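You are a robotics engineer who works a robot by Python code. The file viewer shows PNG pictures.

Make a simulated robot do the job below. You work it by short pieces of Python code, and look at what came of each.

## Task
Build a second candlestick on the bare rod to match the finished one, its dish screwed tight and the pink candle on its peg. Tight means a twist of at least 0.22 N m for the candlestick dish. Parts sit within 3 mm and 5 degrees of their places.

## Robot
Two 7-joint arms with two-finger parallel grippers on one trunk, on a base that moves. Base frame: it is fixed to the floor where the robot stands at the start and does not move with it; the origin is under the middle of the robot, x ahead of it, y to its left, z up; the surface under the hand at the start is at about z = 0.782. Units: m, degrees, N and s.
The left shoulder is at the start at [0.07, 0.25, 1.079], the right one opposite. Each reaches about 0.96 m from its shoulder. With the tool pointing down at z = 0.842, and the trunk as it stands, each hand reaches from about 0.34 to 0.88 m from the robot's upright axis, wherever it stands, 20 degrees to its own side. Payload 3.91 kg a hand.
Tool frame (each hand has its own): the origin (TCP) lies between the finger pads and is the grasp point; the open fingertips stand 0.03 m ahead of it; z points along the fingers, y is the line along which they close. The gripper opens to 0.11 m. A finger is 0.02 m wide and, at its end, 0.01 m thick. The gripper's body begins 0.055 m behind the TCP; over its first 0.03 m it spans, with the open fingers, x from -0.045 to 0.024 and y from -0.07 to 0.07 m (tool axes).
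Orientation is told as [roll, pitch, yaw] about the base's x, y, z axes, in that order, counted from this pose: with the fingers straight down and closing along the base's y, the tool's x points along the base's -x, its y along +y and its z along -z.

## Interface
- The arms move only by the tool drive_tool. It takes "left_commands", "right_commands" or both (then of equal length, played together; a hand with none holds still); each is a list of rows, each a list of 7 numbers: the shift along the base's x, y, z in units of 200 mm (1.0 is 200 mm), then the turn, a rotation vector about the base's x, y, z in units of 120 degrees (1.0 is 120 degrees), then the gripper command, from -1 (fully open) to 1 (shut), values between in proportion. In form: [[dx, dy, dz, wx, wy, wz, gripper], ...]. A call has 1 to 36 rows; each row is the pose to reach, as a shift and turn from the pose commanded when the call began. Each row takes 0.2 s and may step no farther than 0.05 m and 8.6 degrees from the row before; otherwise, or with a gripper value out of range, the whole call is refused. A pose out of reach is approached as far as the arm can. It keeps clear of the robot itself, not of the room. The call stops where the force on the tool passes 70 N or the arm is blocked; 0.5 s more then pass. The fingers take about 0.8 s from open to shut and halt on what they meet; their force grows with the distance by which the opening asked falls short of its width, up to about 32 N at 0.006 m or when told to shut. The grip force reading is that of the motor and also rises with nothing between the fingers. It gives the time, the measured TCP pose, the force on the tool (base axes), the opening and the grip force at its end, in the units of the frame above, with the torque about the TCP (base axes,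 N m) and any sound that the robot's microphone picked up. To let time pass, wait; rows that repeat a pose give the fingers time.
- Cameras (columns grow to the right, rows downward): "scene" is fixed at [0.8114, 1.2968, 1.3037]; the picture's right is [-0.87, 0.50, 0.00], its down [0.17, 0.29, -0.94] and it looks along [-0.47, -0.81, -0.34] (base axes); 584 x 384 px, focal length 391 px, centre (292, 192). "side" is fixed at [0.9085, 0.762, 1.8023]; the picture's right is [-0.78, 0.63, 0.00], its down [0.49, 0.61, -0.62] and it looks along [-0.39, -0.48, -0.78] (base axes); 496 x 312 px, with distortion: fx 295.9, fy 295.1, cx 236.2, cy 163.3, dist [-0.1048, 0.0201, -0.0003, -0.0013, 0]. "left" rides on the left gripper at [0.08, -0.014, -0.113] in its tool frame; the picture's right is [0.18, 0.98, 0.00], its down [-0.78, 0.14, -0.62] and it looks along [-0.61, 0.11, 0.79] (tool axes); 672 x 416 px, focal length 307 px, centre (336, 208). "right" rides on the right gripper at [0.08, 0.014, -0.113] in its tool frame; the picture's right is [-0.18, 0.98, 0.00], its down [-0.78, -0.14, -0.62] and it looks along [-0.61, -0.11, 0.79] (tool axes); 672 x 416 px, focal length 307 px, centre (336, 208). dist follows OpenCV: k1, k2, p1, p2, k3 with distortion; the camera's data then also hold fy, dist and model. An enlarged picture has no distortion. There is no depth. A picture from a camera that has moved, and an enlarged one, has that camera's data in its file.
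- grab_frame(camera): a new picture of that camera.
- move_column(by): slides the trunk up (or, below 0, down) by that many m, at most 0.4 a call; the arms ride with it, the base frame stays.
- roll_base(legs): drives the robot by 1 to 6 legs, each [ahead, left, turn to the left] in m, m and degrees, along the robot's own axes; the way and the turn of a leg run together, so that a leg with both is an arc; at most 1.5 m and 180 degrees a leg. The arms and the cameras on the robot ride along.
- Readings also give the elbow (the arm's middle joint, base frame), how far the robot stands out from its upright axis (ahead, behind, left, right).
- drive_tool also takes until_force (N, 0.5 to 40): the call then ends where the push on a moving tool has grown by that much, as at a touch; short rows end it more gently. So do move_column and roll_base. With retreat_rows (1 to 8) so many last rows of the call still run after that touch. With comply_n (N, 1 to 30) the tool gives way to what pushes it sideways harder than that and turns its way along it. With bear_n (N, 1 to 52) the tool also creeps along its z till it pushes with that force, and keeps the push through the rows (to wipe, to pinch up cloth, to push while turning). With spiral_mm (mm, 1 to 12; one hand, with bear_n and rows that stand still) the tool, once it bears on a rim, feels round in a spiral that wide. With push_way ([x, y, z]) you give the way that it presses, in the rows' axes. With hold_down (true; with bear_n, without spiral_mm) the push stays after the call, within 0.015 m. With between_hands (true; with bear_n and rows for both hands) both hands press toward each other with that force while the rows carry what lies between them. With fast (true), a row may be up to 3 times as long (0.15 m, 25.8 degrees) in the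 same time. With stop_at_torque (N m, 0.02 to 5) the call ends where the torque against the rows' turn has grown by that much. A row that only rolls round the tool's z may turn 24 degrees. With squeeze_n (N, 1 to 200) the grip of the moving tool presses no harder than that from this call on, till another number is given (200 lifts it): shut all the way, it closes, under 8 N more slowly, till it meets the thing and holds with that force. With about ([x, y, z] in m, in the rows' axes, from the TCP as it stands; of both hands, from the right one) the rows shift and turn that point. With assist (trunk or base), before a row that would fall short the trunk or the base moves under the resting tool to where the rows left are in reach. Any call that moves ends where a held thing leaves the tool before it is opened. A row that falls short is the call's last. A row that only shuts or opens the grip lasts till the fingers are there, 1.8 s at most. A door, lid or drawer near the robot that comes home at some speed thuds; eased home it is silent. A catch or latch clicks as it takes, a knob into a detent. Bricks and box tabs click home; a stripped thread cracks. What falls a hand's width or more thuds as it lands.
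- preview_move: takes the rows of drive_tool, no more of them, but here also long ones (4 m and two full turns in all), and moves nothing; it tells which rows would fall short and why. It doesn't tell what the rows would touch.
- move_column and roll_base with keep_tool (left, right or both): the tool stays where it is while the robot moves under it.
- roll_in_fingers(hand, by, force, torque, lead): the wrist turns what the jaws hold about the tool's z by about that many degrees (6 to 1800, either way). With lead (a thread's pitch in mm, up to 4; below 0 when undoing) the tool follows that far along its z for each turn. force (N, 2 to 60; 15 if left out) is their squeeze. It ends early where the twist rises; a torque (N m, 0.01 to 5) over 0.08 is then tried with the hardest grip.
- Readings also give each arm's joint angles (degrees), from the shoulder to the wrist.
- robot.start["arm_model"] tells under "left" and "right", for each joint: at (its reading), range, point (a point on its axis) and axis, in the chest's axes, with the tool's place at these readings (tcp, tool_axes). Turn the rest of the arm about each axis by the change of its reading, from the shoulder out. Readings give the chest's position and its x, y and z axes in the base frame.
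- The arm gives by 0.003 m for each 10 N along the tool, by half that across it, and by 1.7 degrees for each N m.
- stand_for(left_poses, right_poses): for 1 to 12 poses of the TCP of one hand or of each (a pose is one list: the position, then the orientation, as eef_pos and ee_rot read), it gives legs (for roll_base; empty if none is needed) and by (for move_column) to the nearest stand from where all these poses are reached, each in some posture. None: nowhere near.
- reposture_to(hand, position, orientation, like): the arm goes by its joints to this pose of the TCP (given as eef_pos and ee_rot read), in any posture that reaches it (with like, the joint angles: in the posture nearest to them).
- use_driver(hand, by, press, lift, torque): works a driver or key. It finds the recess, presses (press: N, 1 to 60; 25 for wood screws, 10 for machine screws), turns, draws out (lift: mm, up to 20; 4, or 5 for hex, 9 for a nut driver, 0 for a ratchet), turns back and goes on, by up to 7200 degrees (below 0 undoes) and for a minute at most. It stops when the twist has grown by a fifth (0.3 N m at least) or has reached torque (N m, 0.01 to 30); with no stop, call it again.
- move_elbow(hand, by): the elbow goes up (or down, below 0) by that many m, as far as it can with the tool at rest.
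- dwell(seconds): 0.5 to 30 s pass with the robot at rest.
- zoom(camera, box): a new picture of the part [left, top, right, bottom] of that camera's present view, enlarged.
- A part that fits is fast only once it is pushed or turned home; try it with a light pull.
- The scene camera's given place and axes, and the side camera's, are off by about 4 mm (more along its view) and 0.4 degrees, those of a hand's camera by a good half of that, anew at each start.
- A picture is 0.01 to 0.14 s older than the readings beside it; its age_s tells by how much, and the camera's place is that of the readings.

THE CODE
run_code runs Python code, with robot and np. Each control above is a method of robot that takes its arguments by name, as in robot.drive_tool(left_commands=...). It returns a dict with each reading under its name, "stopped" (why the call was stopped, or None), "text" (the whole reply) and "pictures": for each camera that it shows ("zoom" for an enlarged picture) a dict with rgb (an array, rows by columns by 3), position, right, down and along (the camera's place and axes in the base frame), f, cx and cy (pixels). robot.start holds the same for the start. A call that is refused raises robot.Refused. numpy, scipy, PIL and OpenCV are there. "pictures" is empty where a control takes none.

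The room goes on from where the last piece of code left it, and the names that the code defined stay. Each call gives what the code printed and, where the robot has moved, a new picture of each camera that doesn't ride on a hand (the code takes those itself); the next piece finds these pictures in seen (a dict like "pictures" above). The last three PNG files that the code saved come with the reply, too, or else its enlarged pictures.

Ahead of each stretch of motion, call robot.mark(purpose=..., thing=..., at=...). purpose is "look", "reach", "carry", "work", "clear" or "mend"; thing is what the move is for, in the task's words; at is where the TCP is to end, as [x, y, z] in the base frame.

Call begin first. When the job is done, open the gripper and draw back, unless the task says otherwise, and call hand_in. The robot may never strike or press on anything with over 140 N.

Request:
begin()

```text
The code runs in /workdir/runs/start0.
time: 0.0
left_eef_pos: [0.661, 0.2099, 1.0846]
left_ee_rot: [0.0, 0.2, 0.0]
left_force: [0.0, 0.8, 0.3]
left_wrist_torque: [-0.02, 0.0, 0.0]
left_grip_width: 0.1099
left_grasp_force: 0.1
left_joint angles: [95.4, 31.8, -67.8, 78.9, 89.6, -115.3, 47.8]
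left_elbow: [0.4181, 0.4456, 1.1192]
right_eef_pos: [0.4468, -0.2243, 1.1249]
right_ee_rot: [0.0, 0.1, 0.0]
right_force: [0.9, 0.5, 0.7]
right_wrist_torque: [0.01, 0.01, 0.03]
right_grip_width: 0.1103
right_grasp_force: 0.0
right_joint angles: [103.7, 48.9, -66.6, 116.0, -65.3, 115.2, -105.5]
right_elbow: [0.3358, -0.5395, 1.1516]
trunk travel left (down, up): [-0.514, 0.426]
robot x, y, heading: [0.0002, -0.0022, 0.1]
stands out: [0.719, 0.29, 0.53, 0.619]
chest position: [0.0034, -0.0005, 1.0776]
chest axes: [[1.0, 0.0, -0.0041], [0.0, 1.0, 0.0003], [0.0041, -0.0003, 1.0]]
at 0 s; pictures: scene, side
```

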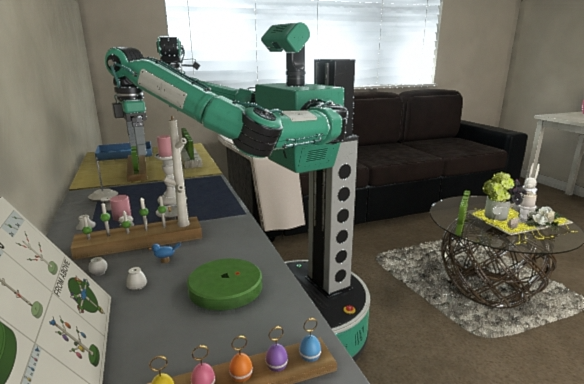

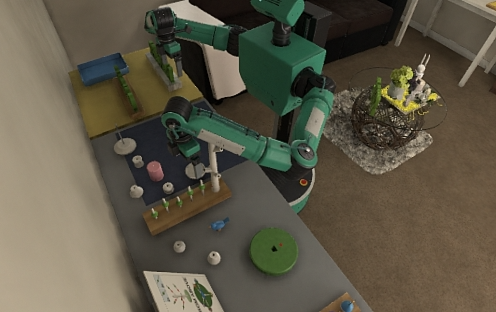

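```python
from PIL import Image
def save(p,name,scale=1):
    im=Image.fromarray(np.asarray(p['rgb']).astype('uint8'))
    if scale!=1: im=im.resize((int(im.width*scale),int(im.height*scale)),Image.LANCZOS)
    im.save(name)
print(robot.start.keys())
L=robot.grab_frame(camera='left');R=robot.grab_frame(camera='right')
print(L['text'])
pl=L['pictures']['left'];pr=R['pictures']['right']
print({k:v for k,v in pl.items() if k!='rgb'})
save(pl,'l0.png',1.5);save(pr,'r0.png',1.5)
z=robot.zoom(camera='side',box=[90,100,250,220])
save(z['pictures']['zoom'],'z0.png')
print({k:v for k,v in z['pictures']['zoom'].items() if k!='rgb'},z['pictures']['zoom']['rgb'].shape)
```

```text
dict_keys(['stopped', 'text', 'time', 'left_eef_pos', 'left_ee_rot', 'left_force', 'left_wrist_torque', 'left_grip_width', 'left_grasp_force', 'left_joint angles', 'left_elbow', 'right_eef_pos', 'right_ee_rot', 'right_force', 'right_wrist_torque', 'right_grip_width', 'right_grasp_force', 'right_joint angles', 'right_elbow', 'trunk travel left (down, up)', 'robot x, y, heading', 'stands out', 'chest position', 'chest axes', 'pictures', 'arm_model'])
taken
{'position': array([0.5823, 0.1952, 1.1969]), 'right': array([-0.177 ,  0.9842,  0.001 ]), 'down': array([0.7762, 0.139 , 0.6149]), 'along': array([ 0.6051,  0.1096, -0.7887]), 'f': 307.1, 'cx': 336.0, 'cy': 208.0, 'age_s': 0.03}
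{'position': array([0.9085, 0.762 , 1.8023]), 'right': array([-0.7758,  0.631 ,  0.    ]), 'down': array([ 0.4948,  0.6083, -0.6206]), 'along': array([-0.3916, -0.4815, -0.7841]), 'f': 744.2, 'cx': 419.6, 'cy': 164.2, 'age_s': 0.043} (312, 496, 3)
at 0 s; pictures: l0.png, r0.png, z0.png
```

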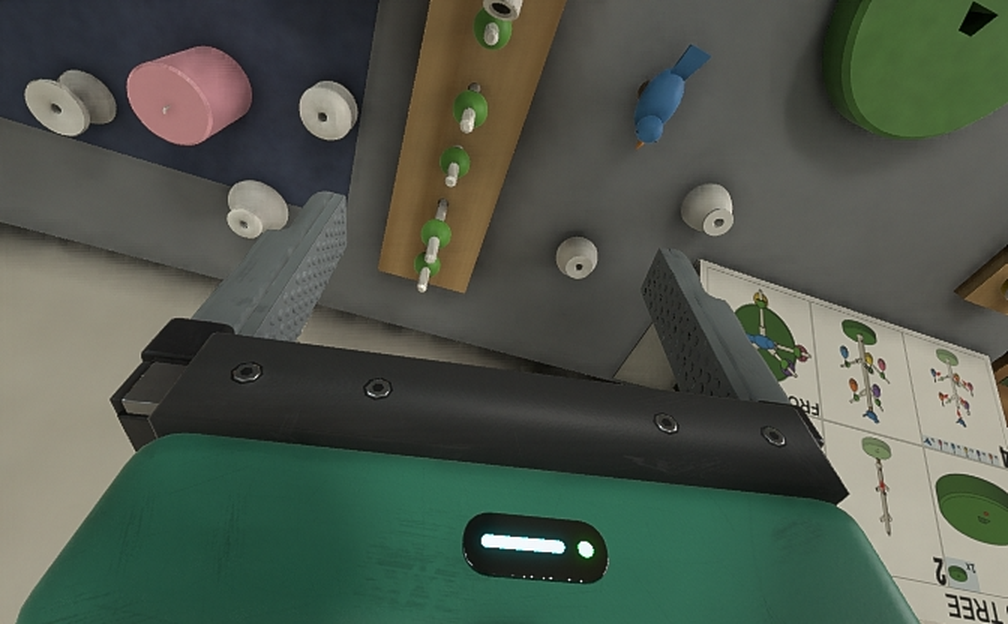

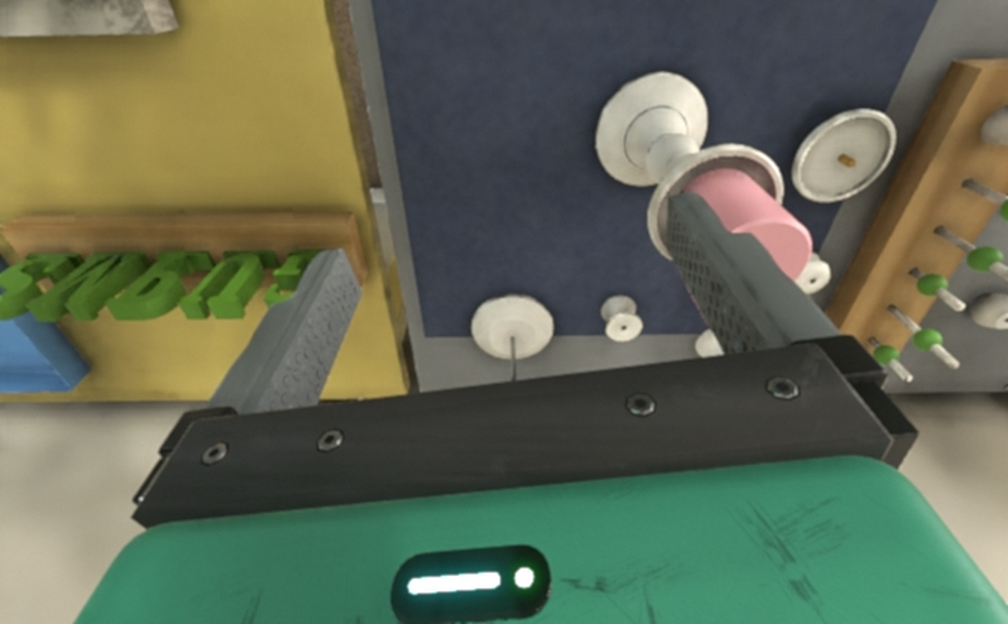

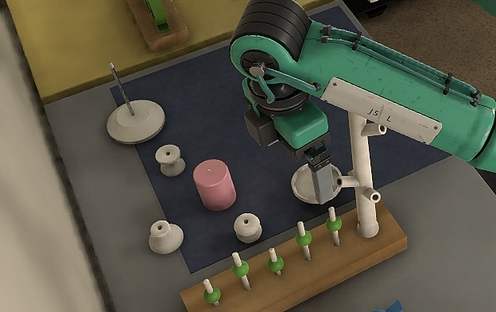

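```python
def Z(cam,box,name,scale=1.5):
    z=robot.zoom(camera=cam,box=box)['pictures']['zoom']; save(z,name,scale); return z
zs1=Z('scene',[70,110,220,250],'z1.png',2)
zs2=Z('scene',[130,125,210,225],'z2.png',2)
zr1=Z('right',[380,30,620,210],'z3.png')
for z in (zs1,zs2,zr1): print({k:v for k,v in z.items() if k!='rgb'},z['rgb'].shape)
```

```text
{'position': array([0.8114, 1.2968, 1.3037]), 'right': array([-0.8655,  0.5009,  0.    ]), 'down': array([ 0.1695,  0.2929, -0.941 ]), 'along': array([-0.4713, -0.8145, -0.3384]), 'f': 1073.4, 'cx': 695.2, 'cy': 224.9, 'age_s': 0.039} (384, 584, 3)
{'position': array([0.8114, 1.2968, 1.3037]), 'right': array([-0.8655,  0.5009,  0.    ]), 'down': array([ 0.1695,  0.2929, -0.941 ]), 'along': array([-0.4713, -0.8145, -0.3384]), 'f': 1502.8, 'cx': 760.5, 'cy': 257.3, 'age_s': 0.039} (384, 584, 3)
{'position': array([ 0.3677, -0.2101,  1.2373]), 'right': array([0.1782, 0.984 , 0.0011]), 'down': array([ 0.7759, -0.1411,  0.6149]), 'along': array([ 0.6053, -0.1087, -0.7886]), 'f': 709.7, 'cx': -43.0, 'cy': 411.4, 'age_s': 0.034} (416, 672, 3)
at 0 s; pictures: z1.png, z2.png, z3.png
```

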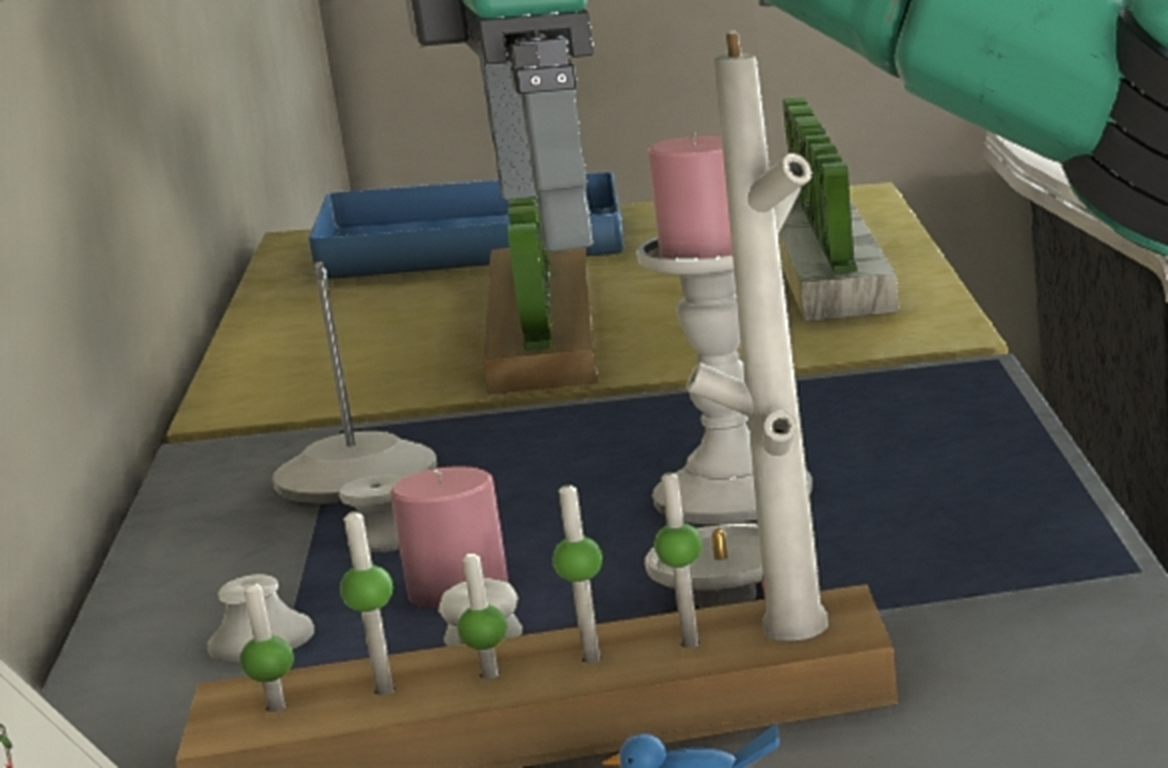

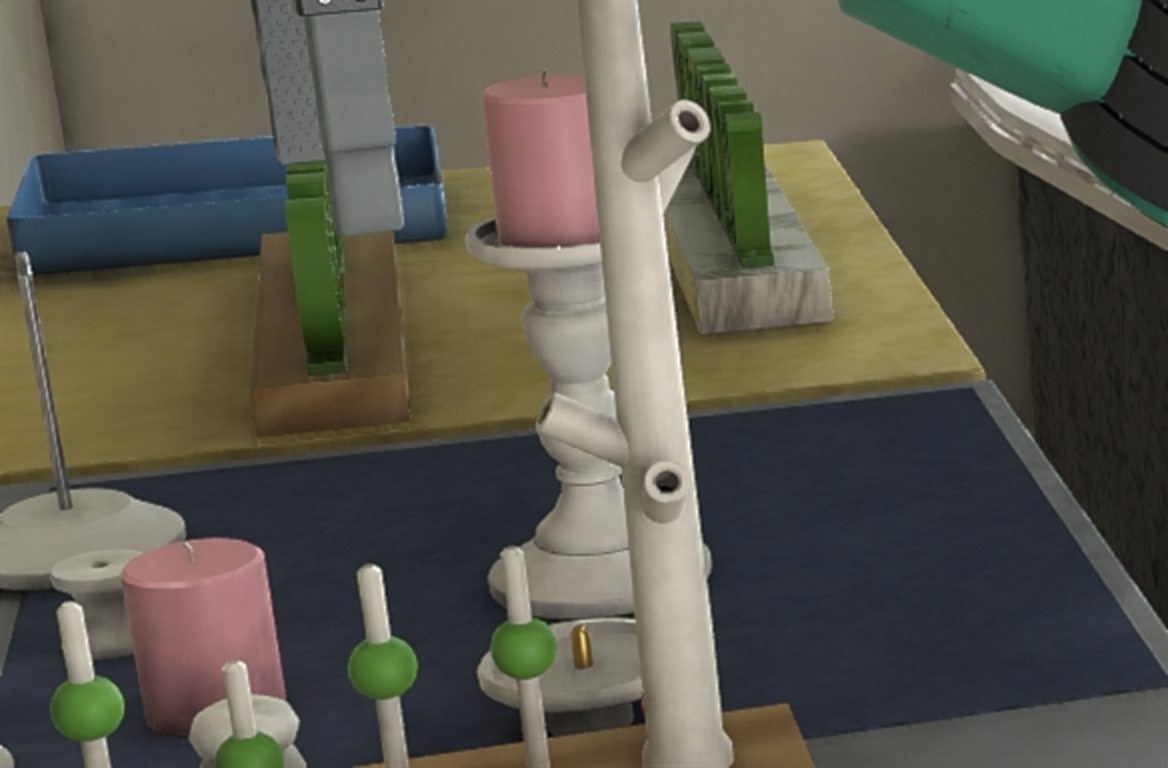

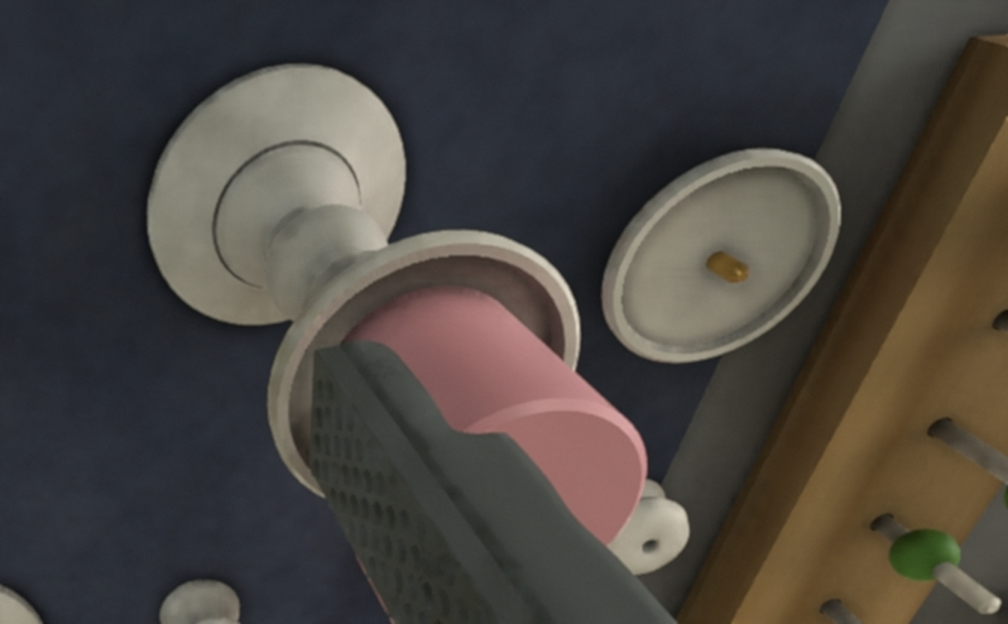

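```python
zs3=Z('scene',[145,150,205,210],'z1.png',2)
zs4=Z('scene',[70,175,160,235],'z2.png',2)
zs5=Z('scene',[75,245,165,305],'z3.png',2)
for z in (zs3,zs4,zs5): print({k:v for k,v in z.items() if k!='rgb'},z['rgb'].shape)
```

```text
{'position': array([0.8114, 1.2968, 1.3037]), 'right': array([-0.8655,  0.5009,  0.    ]), 'down': array([ 0.1695,  0.2929, -0.941 ]), 'along': array([-0.4713, -0.8145, -0.3384]), 'f': 2504.6, 'cx': 1040.8, 'cy': 268.8, 'age_s': 0.039} (384, 584, 3)
{'position': array([0.8114, 1.2968, 1.3037]), 'right': array([-0.8655,  0.5009,  0.    ]), 'down': array([ 0.1695,  0.2929, -0.941 ]), 'along': array([-0.4713, -0.8145, -0.3384]), 'f': 2504.6, 'cx': 1424.8, 'cy': 108.8, 'age_s': 0.039} (384, 584, 3)
{'position': array([0.8114, 1.2968, 1.3037]), 'right': array([-0.8655,  0.5009,  0.    ]), 'down': array([ 0.1695,  0.2929, -0.941 ]), 'along': array([-0.4713, -0.8145, -0.3384]), 'f': 2504.6, 'cx': 1392.8, 'cy': -339.2, 'age_s': 0.039} (384, 584, 3)
at 0 s; pictures: z1.png, z2.png, z3.png
```

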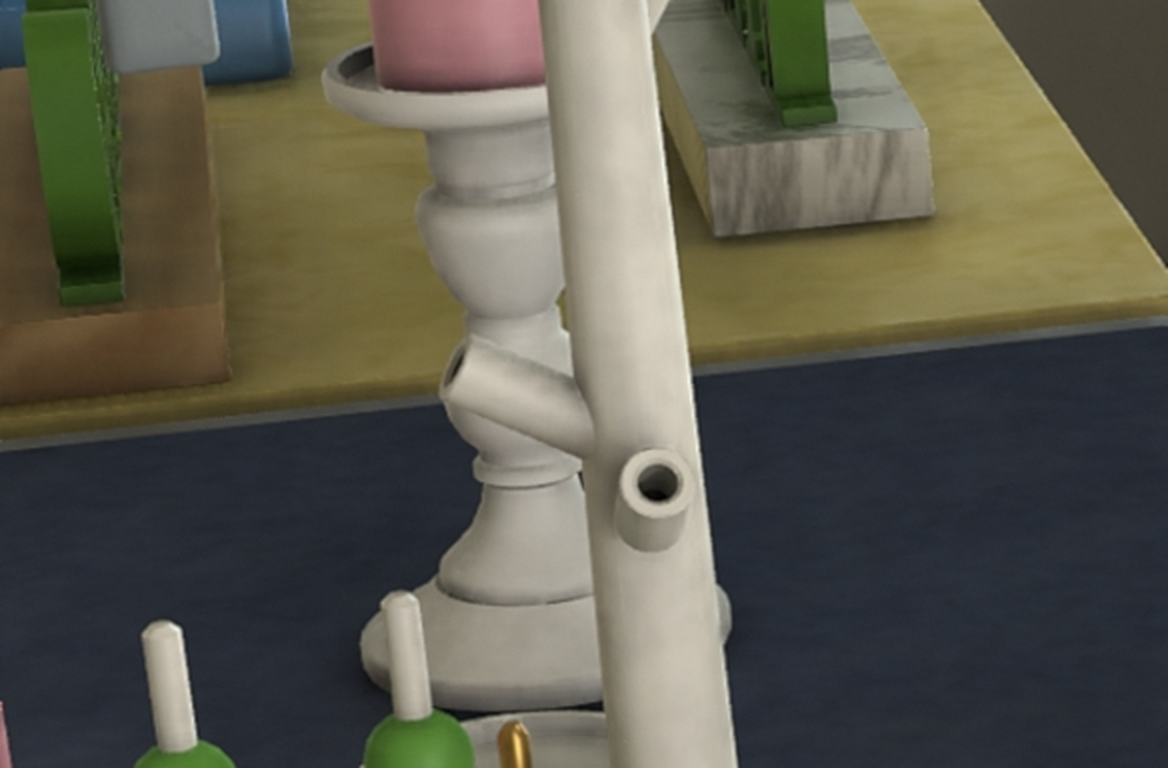

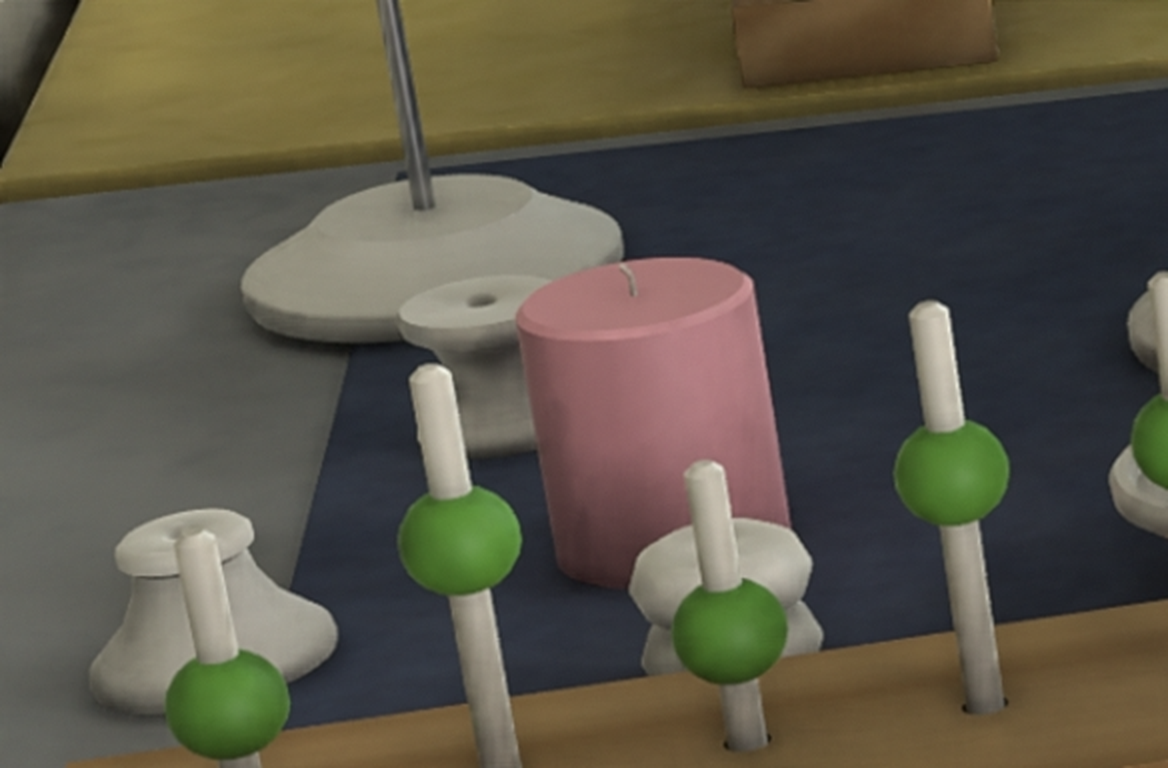

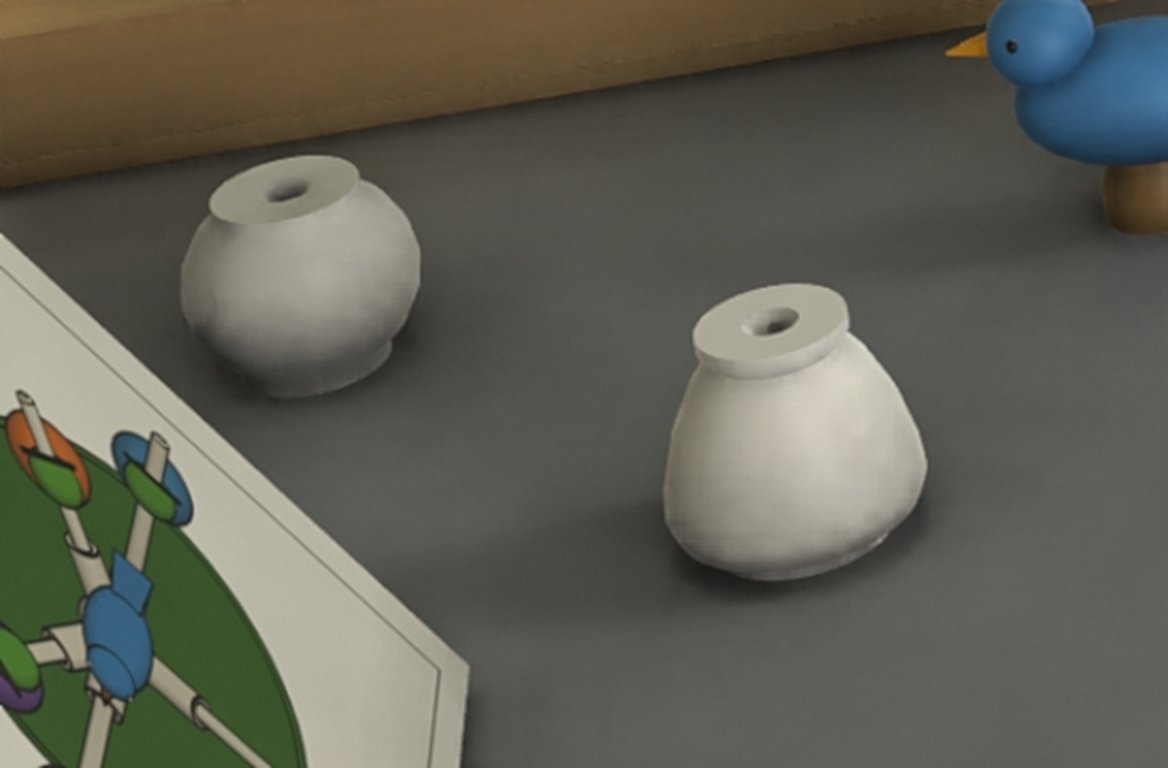

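```python
zd1=Z('side',[105,125,215,205],'z1.png',2)
zd2=Z('side',[160,225,240,275],'z2.png',2)
zl1=Z('left',[0,10,260,170],'z3.png',1.5)
for z in (zd1,zd2,zl1): print({k:v for k,v in z.items() if k!='rgb'},z['rgb'].shape)
```

```text
{'position': array([0.9085, 0.762 , 1.8023]), 'right': array([-0.7758,  0.631 ,  0.    ]), 'down': array([ 0.4948,  0.6083, -0.6206]), 'along': array([-0.3916, -0.4815, -0.7841]), 'f': 1125.2, 'cx': 543.0, 'cy': 149.1, 'age_s': 0.043} (312, 496, 3)
{'position': array([0.9085, 0.762 , 1.8023]), 'right': array([-0.7758,  0.631 ,  0.    ]), 'down': array([ 0.4948,  0.6083, -0.6206]), 'along': array([-0.3916, -0.4815, -0.7841]), 'f': 1761.9, 'cx': 467.7, 'cy': -370.1, 'age_s': 0.043} (312, 496, 3)
{'position': array([0.5823, 0.1952, 1.1969]), 'right': array([-0.177 ,  0.9842,  0.001 ]), 'down': array([0.7762, 0.139 , 0.6149]), 'along': array([ 0.6051,  0.1096, -0.7887]), 'f': 793.7, 'cx': 868.4, 'cy': 513.0, 'age_s': 0.03} (416, 672, 3)
at 0 s; pictures: z1.png, z2.png, z3.png
```

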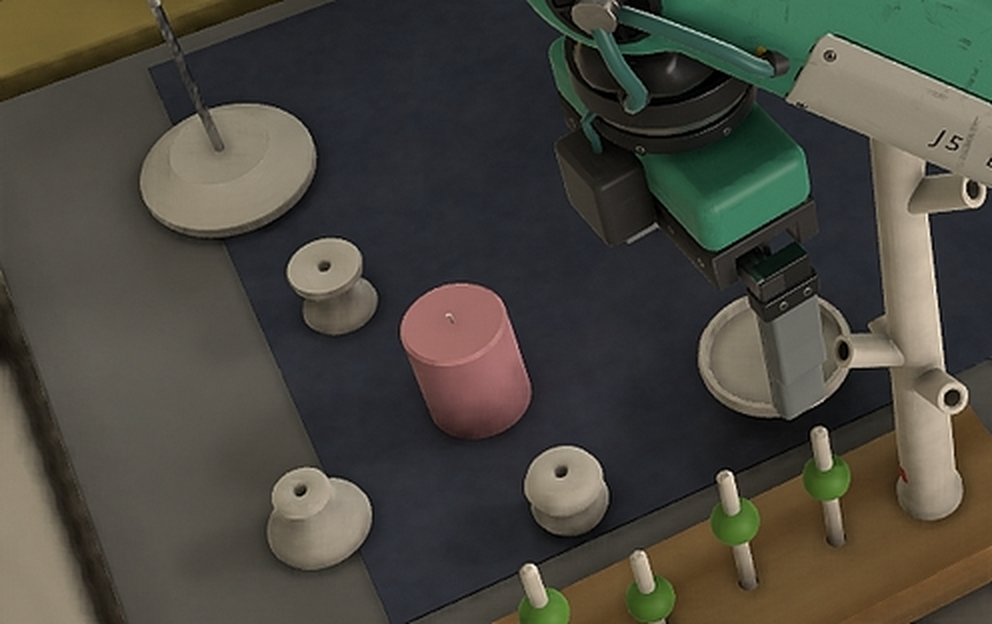

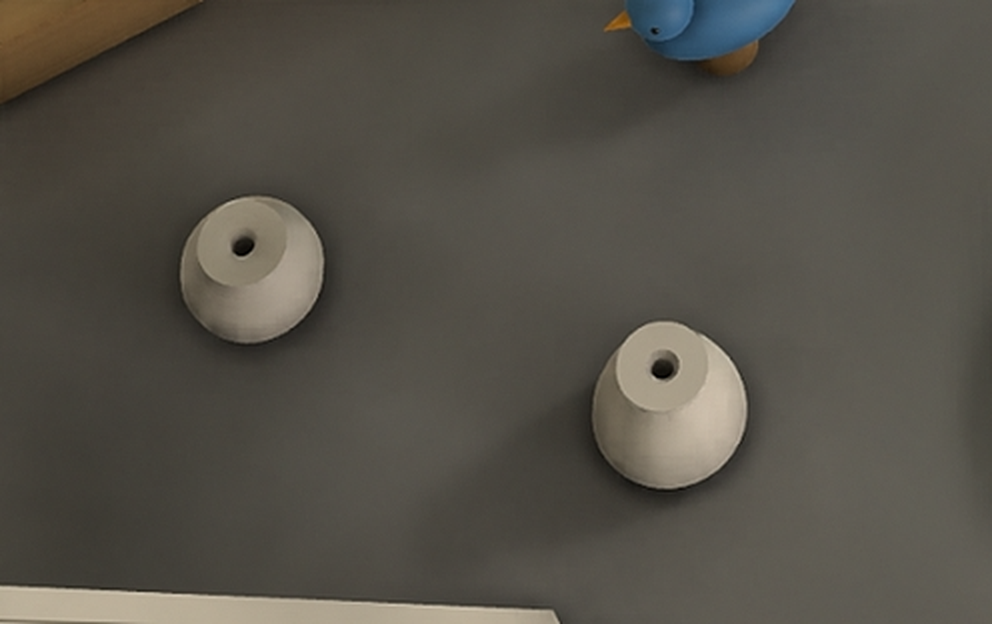

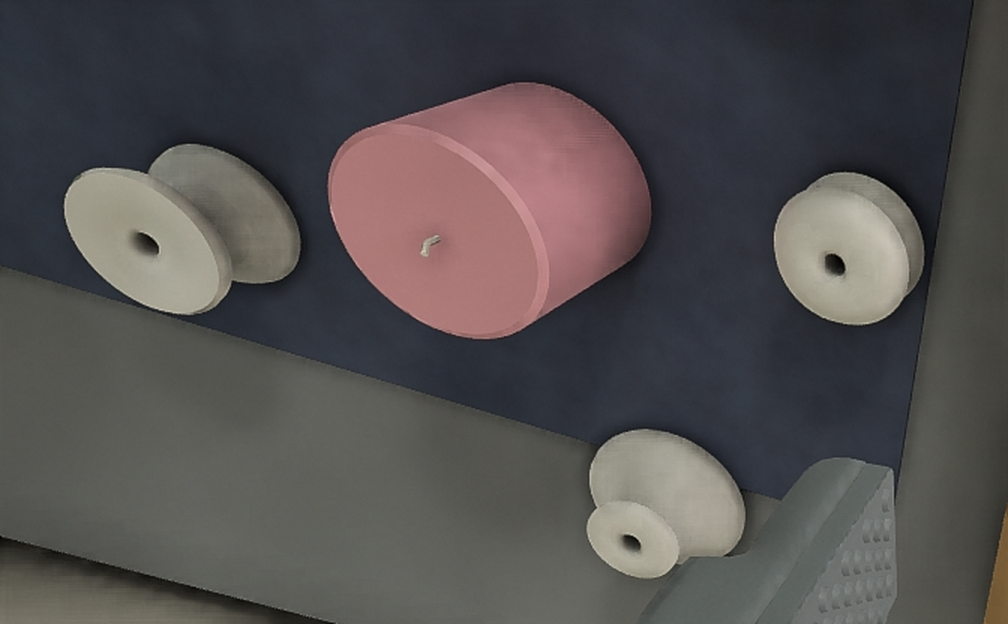

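```python
def ray(p,u,v,s=1):
    u=(u+0.5)/s-0.5 if s!=1 else u; v=(v+0.5)/s-0.5 if s!=1 else v
    d=np.array(p['along'])+np.array(p['right'])*(u-p['cx'])/p['f']+np.array(p['down'])*(v-p['cy'])/p.get('fy',p['f'])
    return np.array(p['position'],float),d/np.linalg.norm(d)
def tri(*rs):
    A=np.zeros((3,3));b=np.zeros(3)
    for o,d in rs:
        M=np.eye(3)-np.outer(d,d);A+=M;b+=M@o
    x=np.linalg.solve(A,b)
    return x.round(4),[round(float(np.linalg.norm(np.cross(x-o,d))),4) for o,d in rs]
def onz(r,z):
    o,d=r;return (o+d*(z-o[2])/d[2]).round(4)
def proj(p,X,s=1):
    X=np.atleast_2d(X)-np.array(p['position'])
    zc=X@np.array(p['along'])
    u=p['cx']+p['f']*(X@np.array(p['right']))/zc;v=p['cy']+p.get('fy',p['f'])*(X@np.array(p['down']))/zc
    return (np.c_[u,v]+0.5)*s-0.5
print('spool',tri(ray(zd1,324,266,2),ray(zl1,146,242,1.5),ray(zs4,481,300,2),ray(pr,623,326,1.5)))
print('bell',tri(ray(zd1,299,490,2),ray(zl1,631,542,1.5),ray(zs4,186,535,2)))
print('ring',tri(ray(zd1,561,471,2),ray(zl1,834,264,1.5),ray(zr1,651,545,1.5)))
print('candle',tri(ray(zd1,451,323,2),ray(zl1,437,241,1.5),ray(zs4,634,295,2)))
print('ball',tri(ray(zd2,242,242,2),ray(pl,579,267,1.5),ray(zs5,286,189,2)))
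print('pear',tri(ray(zd2,662,366,2),ray(pl,718,222,1.5),ray(zs5,771,321,2)))
print('rodfoot',tri(ray(zd1,219,148,2),ray(zs4,424,206,2),ray(pr,513,338,1.5)))
print('rodtop',tri(ray(z['pictures']['zoom'],111,63) if 'pictures' in z else ray(robot.zoom(camera='side',box=[90,100,250,220])['pictures']['zoom'],111,63),ray(zs1,320,264,2)))
print('dish peg',tri(ray(zr1,740,272,1.5),ray(zs2,580,626,2)))
print('dish peg base',tri(ray(zr1,715,262,1.5),ray(zs2,583,666,2)))
print('fin candle top',tri(ray(zs2,546,86,2),ray(zr1,555,485,1.5)))
print('trunk top',tri(ray(zs1,733,34,2),ray(robot.start['pictures']['side'],211,146)))
print(robot.start['arm_model'])
```

```text
spool (array([ 0.7345, -0.1315,  0.819 ]), [0.0016, 0.0036, 0.0043, 0.0021])
bell (array([ 0.8142, -0.0028,  0.8175]), [0.0025, 0.0009, 0.0032])
ring (array([0.7057, 0.0737, 0.8196]), [0.0011, 0.0007, 0.0009])
candle (array([ 0.7059, -0.0202,  0.8541]), [0.0023, 0.0018, 0.0041])
ball (array([0.804 , 0.3109, 0.8164]), [0.0015, 0.0025, 0.0024])
pear (array([0.7323, 0.4196, 0.8215]), [0.0019, 0.0036, 0.0028])
rodfoot (array([ 0.7374, -0.2651,  0.8075]), [0.0028, 0.0036, 0.0016])
rodtop (array([ 0.7362, -0.2606,  0.9363]), [0.0024, 0.0024])
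dish peg (array([0.5668, 0.0717, 0.8289]), [0.0028, 0.0028])
dish peg base (array([0.5684, 0.0728, 0.8114]), [0.0036, 0.0036])
fin candle top (array([ 0.5185, -0.0921,  1.0253]), [0.0005, 0.0005])
trunk top (array([0.5814, 0.2568, 1.1418]), [0.0128, 0.0128])
{'left': {'at': [95.39, 31.82, -67.82, 78.86, 89.65, -115.3, 47.83], 'range': [[-66.0, 170.0], [-23.0, 147.0], [-147.0, 147.0], [2.0, 144.0], [-164.0, 164.0], [-115.0, 115.0], [-172.0, 172.0]], 'point': [[0.0656, 0.1747, 0.0006], [0.0656, 0.2503, 0.0005], [0.167, 0.3136, 0.0105], [0.4128, 0.4455, 0.0423], [0.4991, 0.3795, 0.0934], [0.651, 0.2109, 0.202], [0.6514, 0.2109, 0.147]], 'axis': [[0.0, -1.0, 0.0003], [-0.098, 0.0003, 0.9952], [-0.8456, -0.5273, -0.0831], [0.2888, -0.321, -0.902], [-0.6038, 0.6701, -0.4318], [-0.7412, -0.6713, -0.0053], [-0.0072, 0.0001, 1.0]], 'slides': [False, False, False, False, False, False, False], 'tcp': [0.6524, 0.2109, 0.012], 'tool_axes': [[-1.0, 0.0001, -0.0072], [0.0001, 1.0, -0.0001], [0.0072, -0.0001, -1.0]]}, 'right': {'at': [103.68, 48.91, -66.59, 115.99, -65.32, 115.16, -105.45], 'range': [[-66.0, 170.0], [-23.0, 147.0], [-147.0, 147.0], [2.0, 144.0], [-164.0, 164.0], [-115.0, 115.0], [-172.0, 172.0]], 'point': [[0.0656, -0.1741, 0.0007], [0.0656, -0.2497, 0.0007], [0.1421, -0.3401, 0.0197], [0.3323, -0.5391, 0.075], [0.377, -0.4441, 0.1332], [0.4369, -0.2245, 0.2405], [0.4373, -0.2245, 0.1855]], 'axis': [[0.0, -1.0, 0.0003], [0.2404, -0.0003, -0.9707], [0.638, -0.7536, 0.1582], [-0.5113, -0.2609, 0.8189], [0.2381, 0.8725, 0.4266], [-0.9638, 0.2664, -0.007], [0.0072, -0.0004, -1.0]], 'slides': [False, False, False, False, False, False, False], 'tcp': [0.4382, -0.2246, 0.0505], 'tool_axes': [[-1.0, 0.0, -0.0072], [0.0, 1.0, -0.0004], [0.0072, -0.0004, -1.0]]}}
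at 0 s; pictures: 014_zoom.png
```

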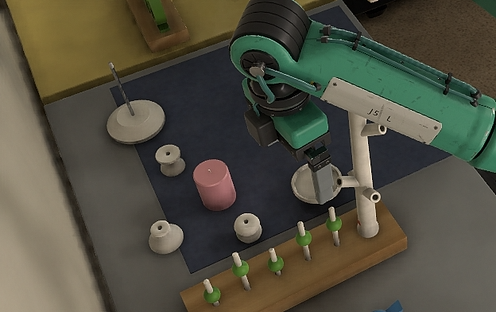

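```python
import cv2
S0=robot.start['pictures']['side'];C0=robot.start['pictures']['scene']
print({k:v for k,v in S0.items() if k!='rgb'})
def rayS(p,u,v):
    K=np.array([[p['f'],0,p['cx']],[0,p['fy'],p['cy']],[0,0,1]])
    x,y=cv2.undistortPoints(np.array([[[u,v]]],float),K,np.array(p['dist'])).ravel()
    d=np.array(p['along'])+np.array(p['right'])*x+np.array(p['down'])*y
    return np.array(p['position'],float),d/np.linalg.norm(d)
for uv in [(310,232),(365,308),(203,98),(90,140),(135,255)]: print(uv,onz(rayS(S0,*uv),0.782))
for uv in [(222,176),(290,272),(366,382)]: print(uv,onz(ray(C0,*uv),0.782))
print('trunk foot',tri(ray(zd1,930,490,2),ray(zs1,796,625,2)))
o,d=ray(zs1,733,34,2)
for y in (0.17,0.19,0.21): print(o+d*(y-o[1])/d[1])
a=Z('scene',[250,200,420,384],'z1.png',1.5)
b=Z('side',[230,130,380,312],'z2.png',2)
c=Z('scene',[60,10,380,200],'z3.png',2)
print(robot.stand_for(right_poses=[[0.814,-0.003,0.815,0,0,0],[0.737,-0.263,1.0,0,0,0],[0.567,0.072,0.82,0,0,0]],left_poses=[[0.804,0.311,0.815,0,0,0],[0.732,0.42,0.815,0,0,0],[0.737,-0.263,0.85,0,0,0],[0.737,-0.263,1.0,0,0,0]]))
```

```text
{'position': array([0.9085, 0.762 , 1.8023]), 'right': array([-0.7758,  0.631 ,  0.    ]), 'down': array([ 0.4948,  0.6083, -0.6206]), 'along': array([-0.3916, -0.4815, -0.7841]), 'f': 295.9, 'cx': 236.2, 'cy': 163.3, 'fy': 295.1, 'dist': array([-0.1048,  0.0201, -0.0003, -0.0013,  0.    ]), 'model': 'radial', 'age_s': 0.043}
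(310, 232) [0.392  0.5663 0.782 ]
(365, 308) [0.4538 0.8729 0.782 ]
(203, 98) [ 0.2542 -0.3248  0.782 ]
(90, 140) [ 0.8545 -0.4199  0.782 ]
(135, 255) [0.9465 0.2331 0.782 ]
(222, 176) [ 0.2489 -0.2967  0.782 ]
(290, 272) [0.3866 0.5526 0.782 ]
(366, 382) [0.4489 0.9179 0.782 ]
trunk foot (array([0.5574, 0.2029, 0.8148]), [0.0022, 0.0022])
[0.54868824 0.17       1.13225637]
[0.55335121 0.19       1.13529939]
[0.55801418 0.21       1.1383424 ]
{'stopped': None, 'text': 'legs: [[0.3, 0.075, 0.0], [0.0, 0.0, -30.0]]\nby: 0.1', 'legs': [[0.3, 0.075, 0.0], [0.0, 0.0, -30.0]], 'by': 0.1, 'pictures': {}}
at 0 s; pictures: scene, side, z1.png, z2.png, z3.png
```

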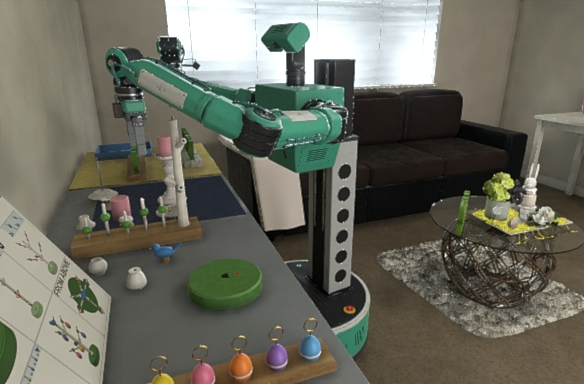

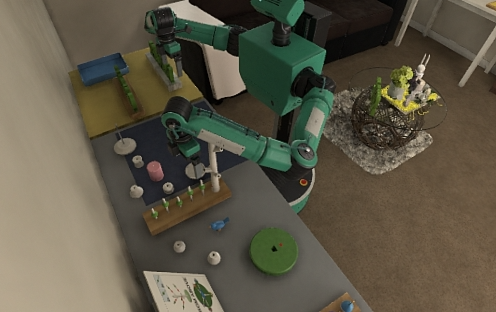

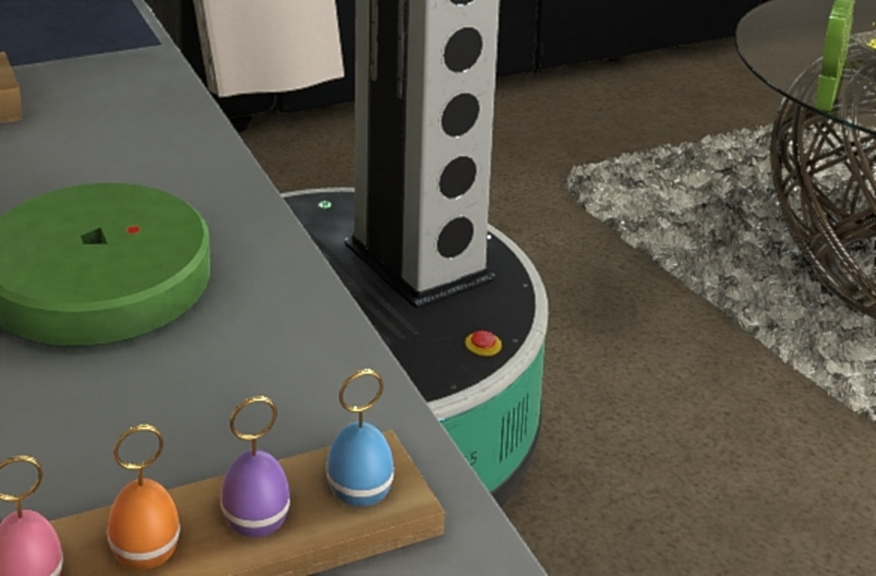

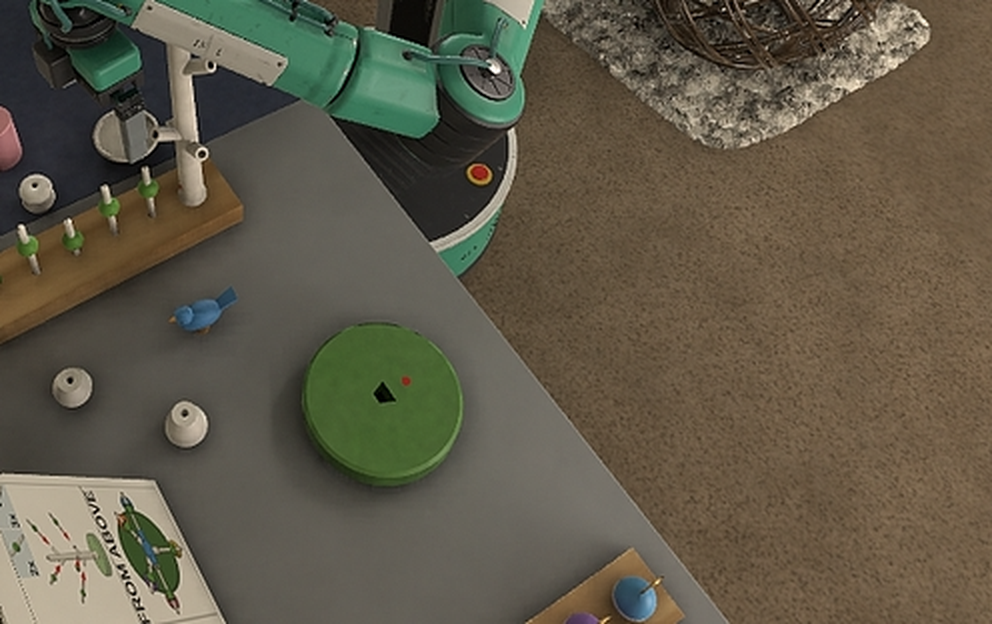

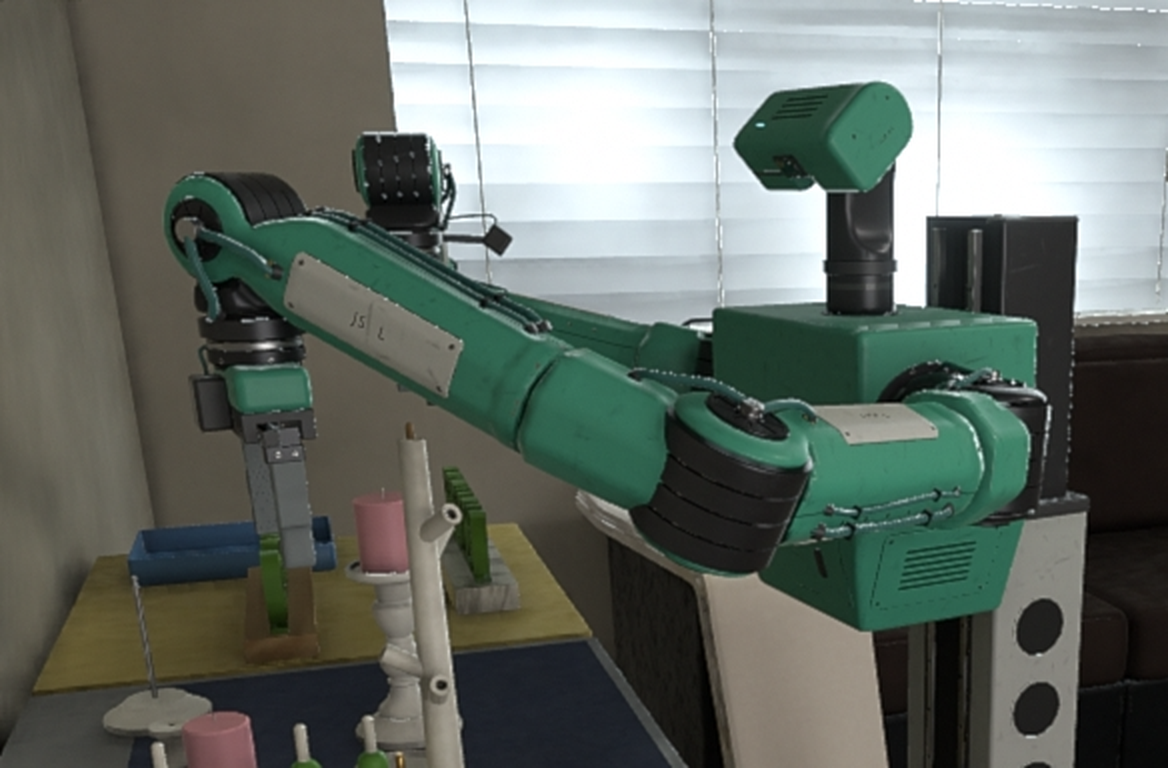

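```python
def projS(p,X):
    X=np.atleast_2d(X)-np.array(p['position']);zc=X@np.array(p['along']);x=X@np.array(p['right'])/zc;y=X@np.array(p['down'])/zc
    if 'dist' in p:
        k1,k2,p1,p2,k3=p['dist'];r2=x*x+y*y;g=1+k1*r2+k2*r2*r2
        x,y=x*g+2*p1*x*y+p2*(r2+2*x*x),y*g+p1*(r2+2*y*y)+2*p2*x*y
    return np.c_[p['cx']+p['f']*x,p['cy']+p.get('fy',p['f'])*y]
def zoomat(cam,X,half):
    p=robot.grab_frame(camera=cam)['pictures'][cam]
    H,W=p['rgb'].shape[:2]
    X=np.array(X,float)
    uv=projS(p,X)[0];zc=(X-p['position'])@p['along']
    h=max(half*p['f']/zc*1.15,H/12);w=h*W/H
    box=[max(0,uv[0]-w),max(0,uv[1]-h),min(W,uv[0]+w),min(H,uv[1]+h)]
    return robot.zoom(camera=cam,box=[int(round(b)) for b in box])['pictures']['zoom']
def virt(p,X,half,n=600,up=(0,0,1)):
    X=np.array(X,float);o=np.array(p['position']);a=X-o;D=np.linalg.norm(a);a/=D
    r=np.cross(a,up);r/=np.linalg.norm(r);d=np.cross(a,r)
    f=n/2/half*D;c=(n-1)/2
    uu,vv=np.meshgrid(np.arange(n),np.arange(n))
    P=o+a+((uu-c)/f)[...,None]*r+((vv-c)/f)[...,None]*d
    m=projS(p,P.reshape(-1,3)).reshape(n,n,2).astype('float32')-0.5
    img=cv2.remap(np.asarray(p['rgb']).astype('uint8'),m[...,0],m[...,1],cv2.INTER_CUBIC)
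    return dict(rgb=img,position=o,along=a,right=r,down=d,f=f,cx=c,cy=c)
def look(cam,X,half,n=600,up=(0,0,1)): return virt(zoomat(cam,X,half),X,half,n,up)
def mont(vs,name,grid=0):
    ims=[]
    for v in vs:
        im=(v['rgb'] if isinstance(v,dict) else v).copy()
        if grid:
            for k in range(0,im.shape[0],grid):
                im[k,:8]=(255,255,0);im[:8,k]=(255,255,0);im[k,-8:]=(255,255,0);im[-8:,k]=(255,255,0)
        ims.append(im)
    Image.fromarray(np.hstack(ims)).save(name)
vb=look('scene',[0.8142,-0.003,0.80],0.04,480);vba=look('scene',[0.804,0.311,0.80],0.04,480);vp=look('scene',[0.7323,0.4196,0.80],0.04,480)
mont([vb,vba,vp],'z1.png',60)
vf=[look('scene',[0.5185,-0.092,zz],0.04,480) for zz in (0.825,0.86,0.90)]
mont(vf,'z2.png',60)
vd=[look('scene',[0.567,0.072,0.80],0.06,480),look('scene',[0.737,-0.263,0.92],0.03,480),look('side',[0.737,-0.263,0.92],0.03,480)]
mont(vd,'z3.png',40)
print(robot.preview_move(right_commands=[[1.0,0,0,0,0,0,-1]]))
```

```text
{'stopped': None, 'text': 'every row is in reach', 'every row is in reach': '', 'pictures': {}}
at 0 s; pictures: scene, side, z1.png, z2.png, z3.png
```

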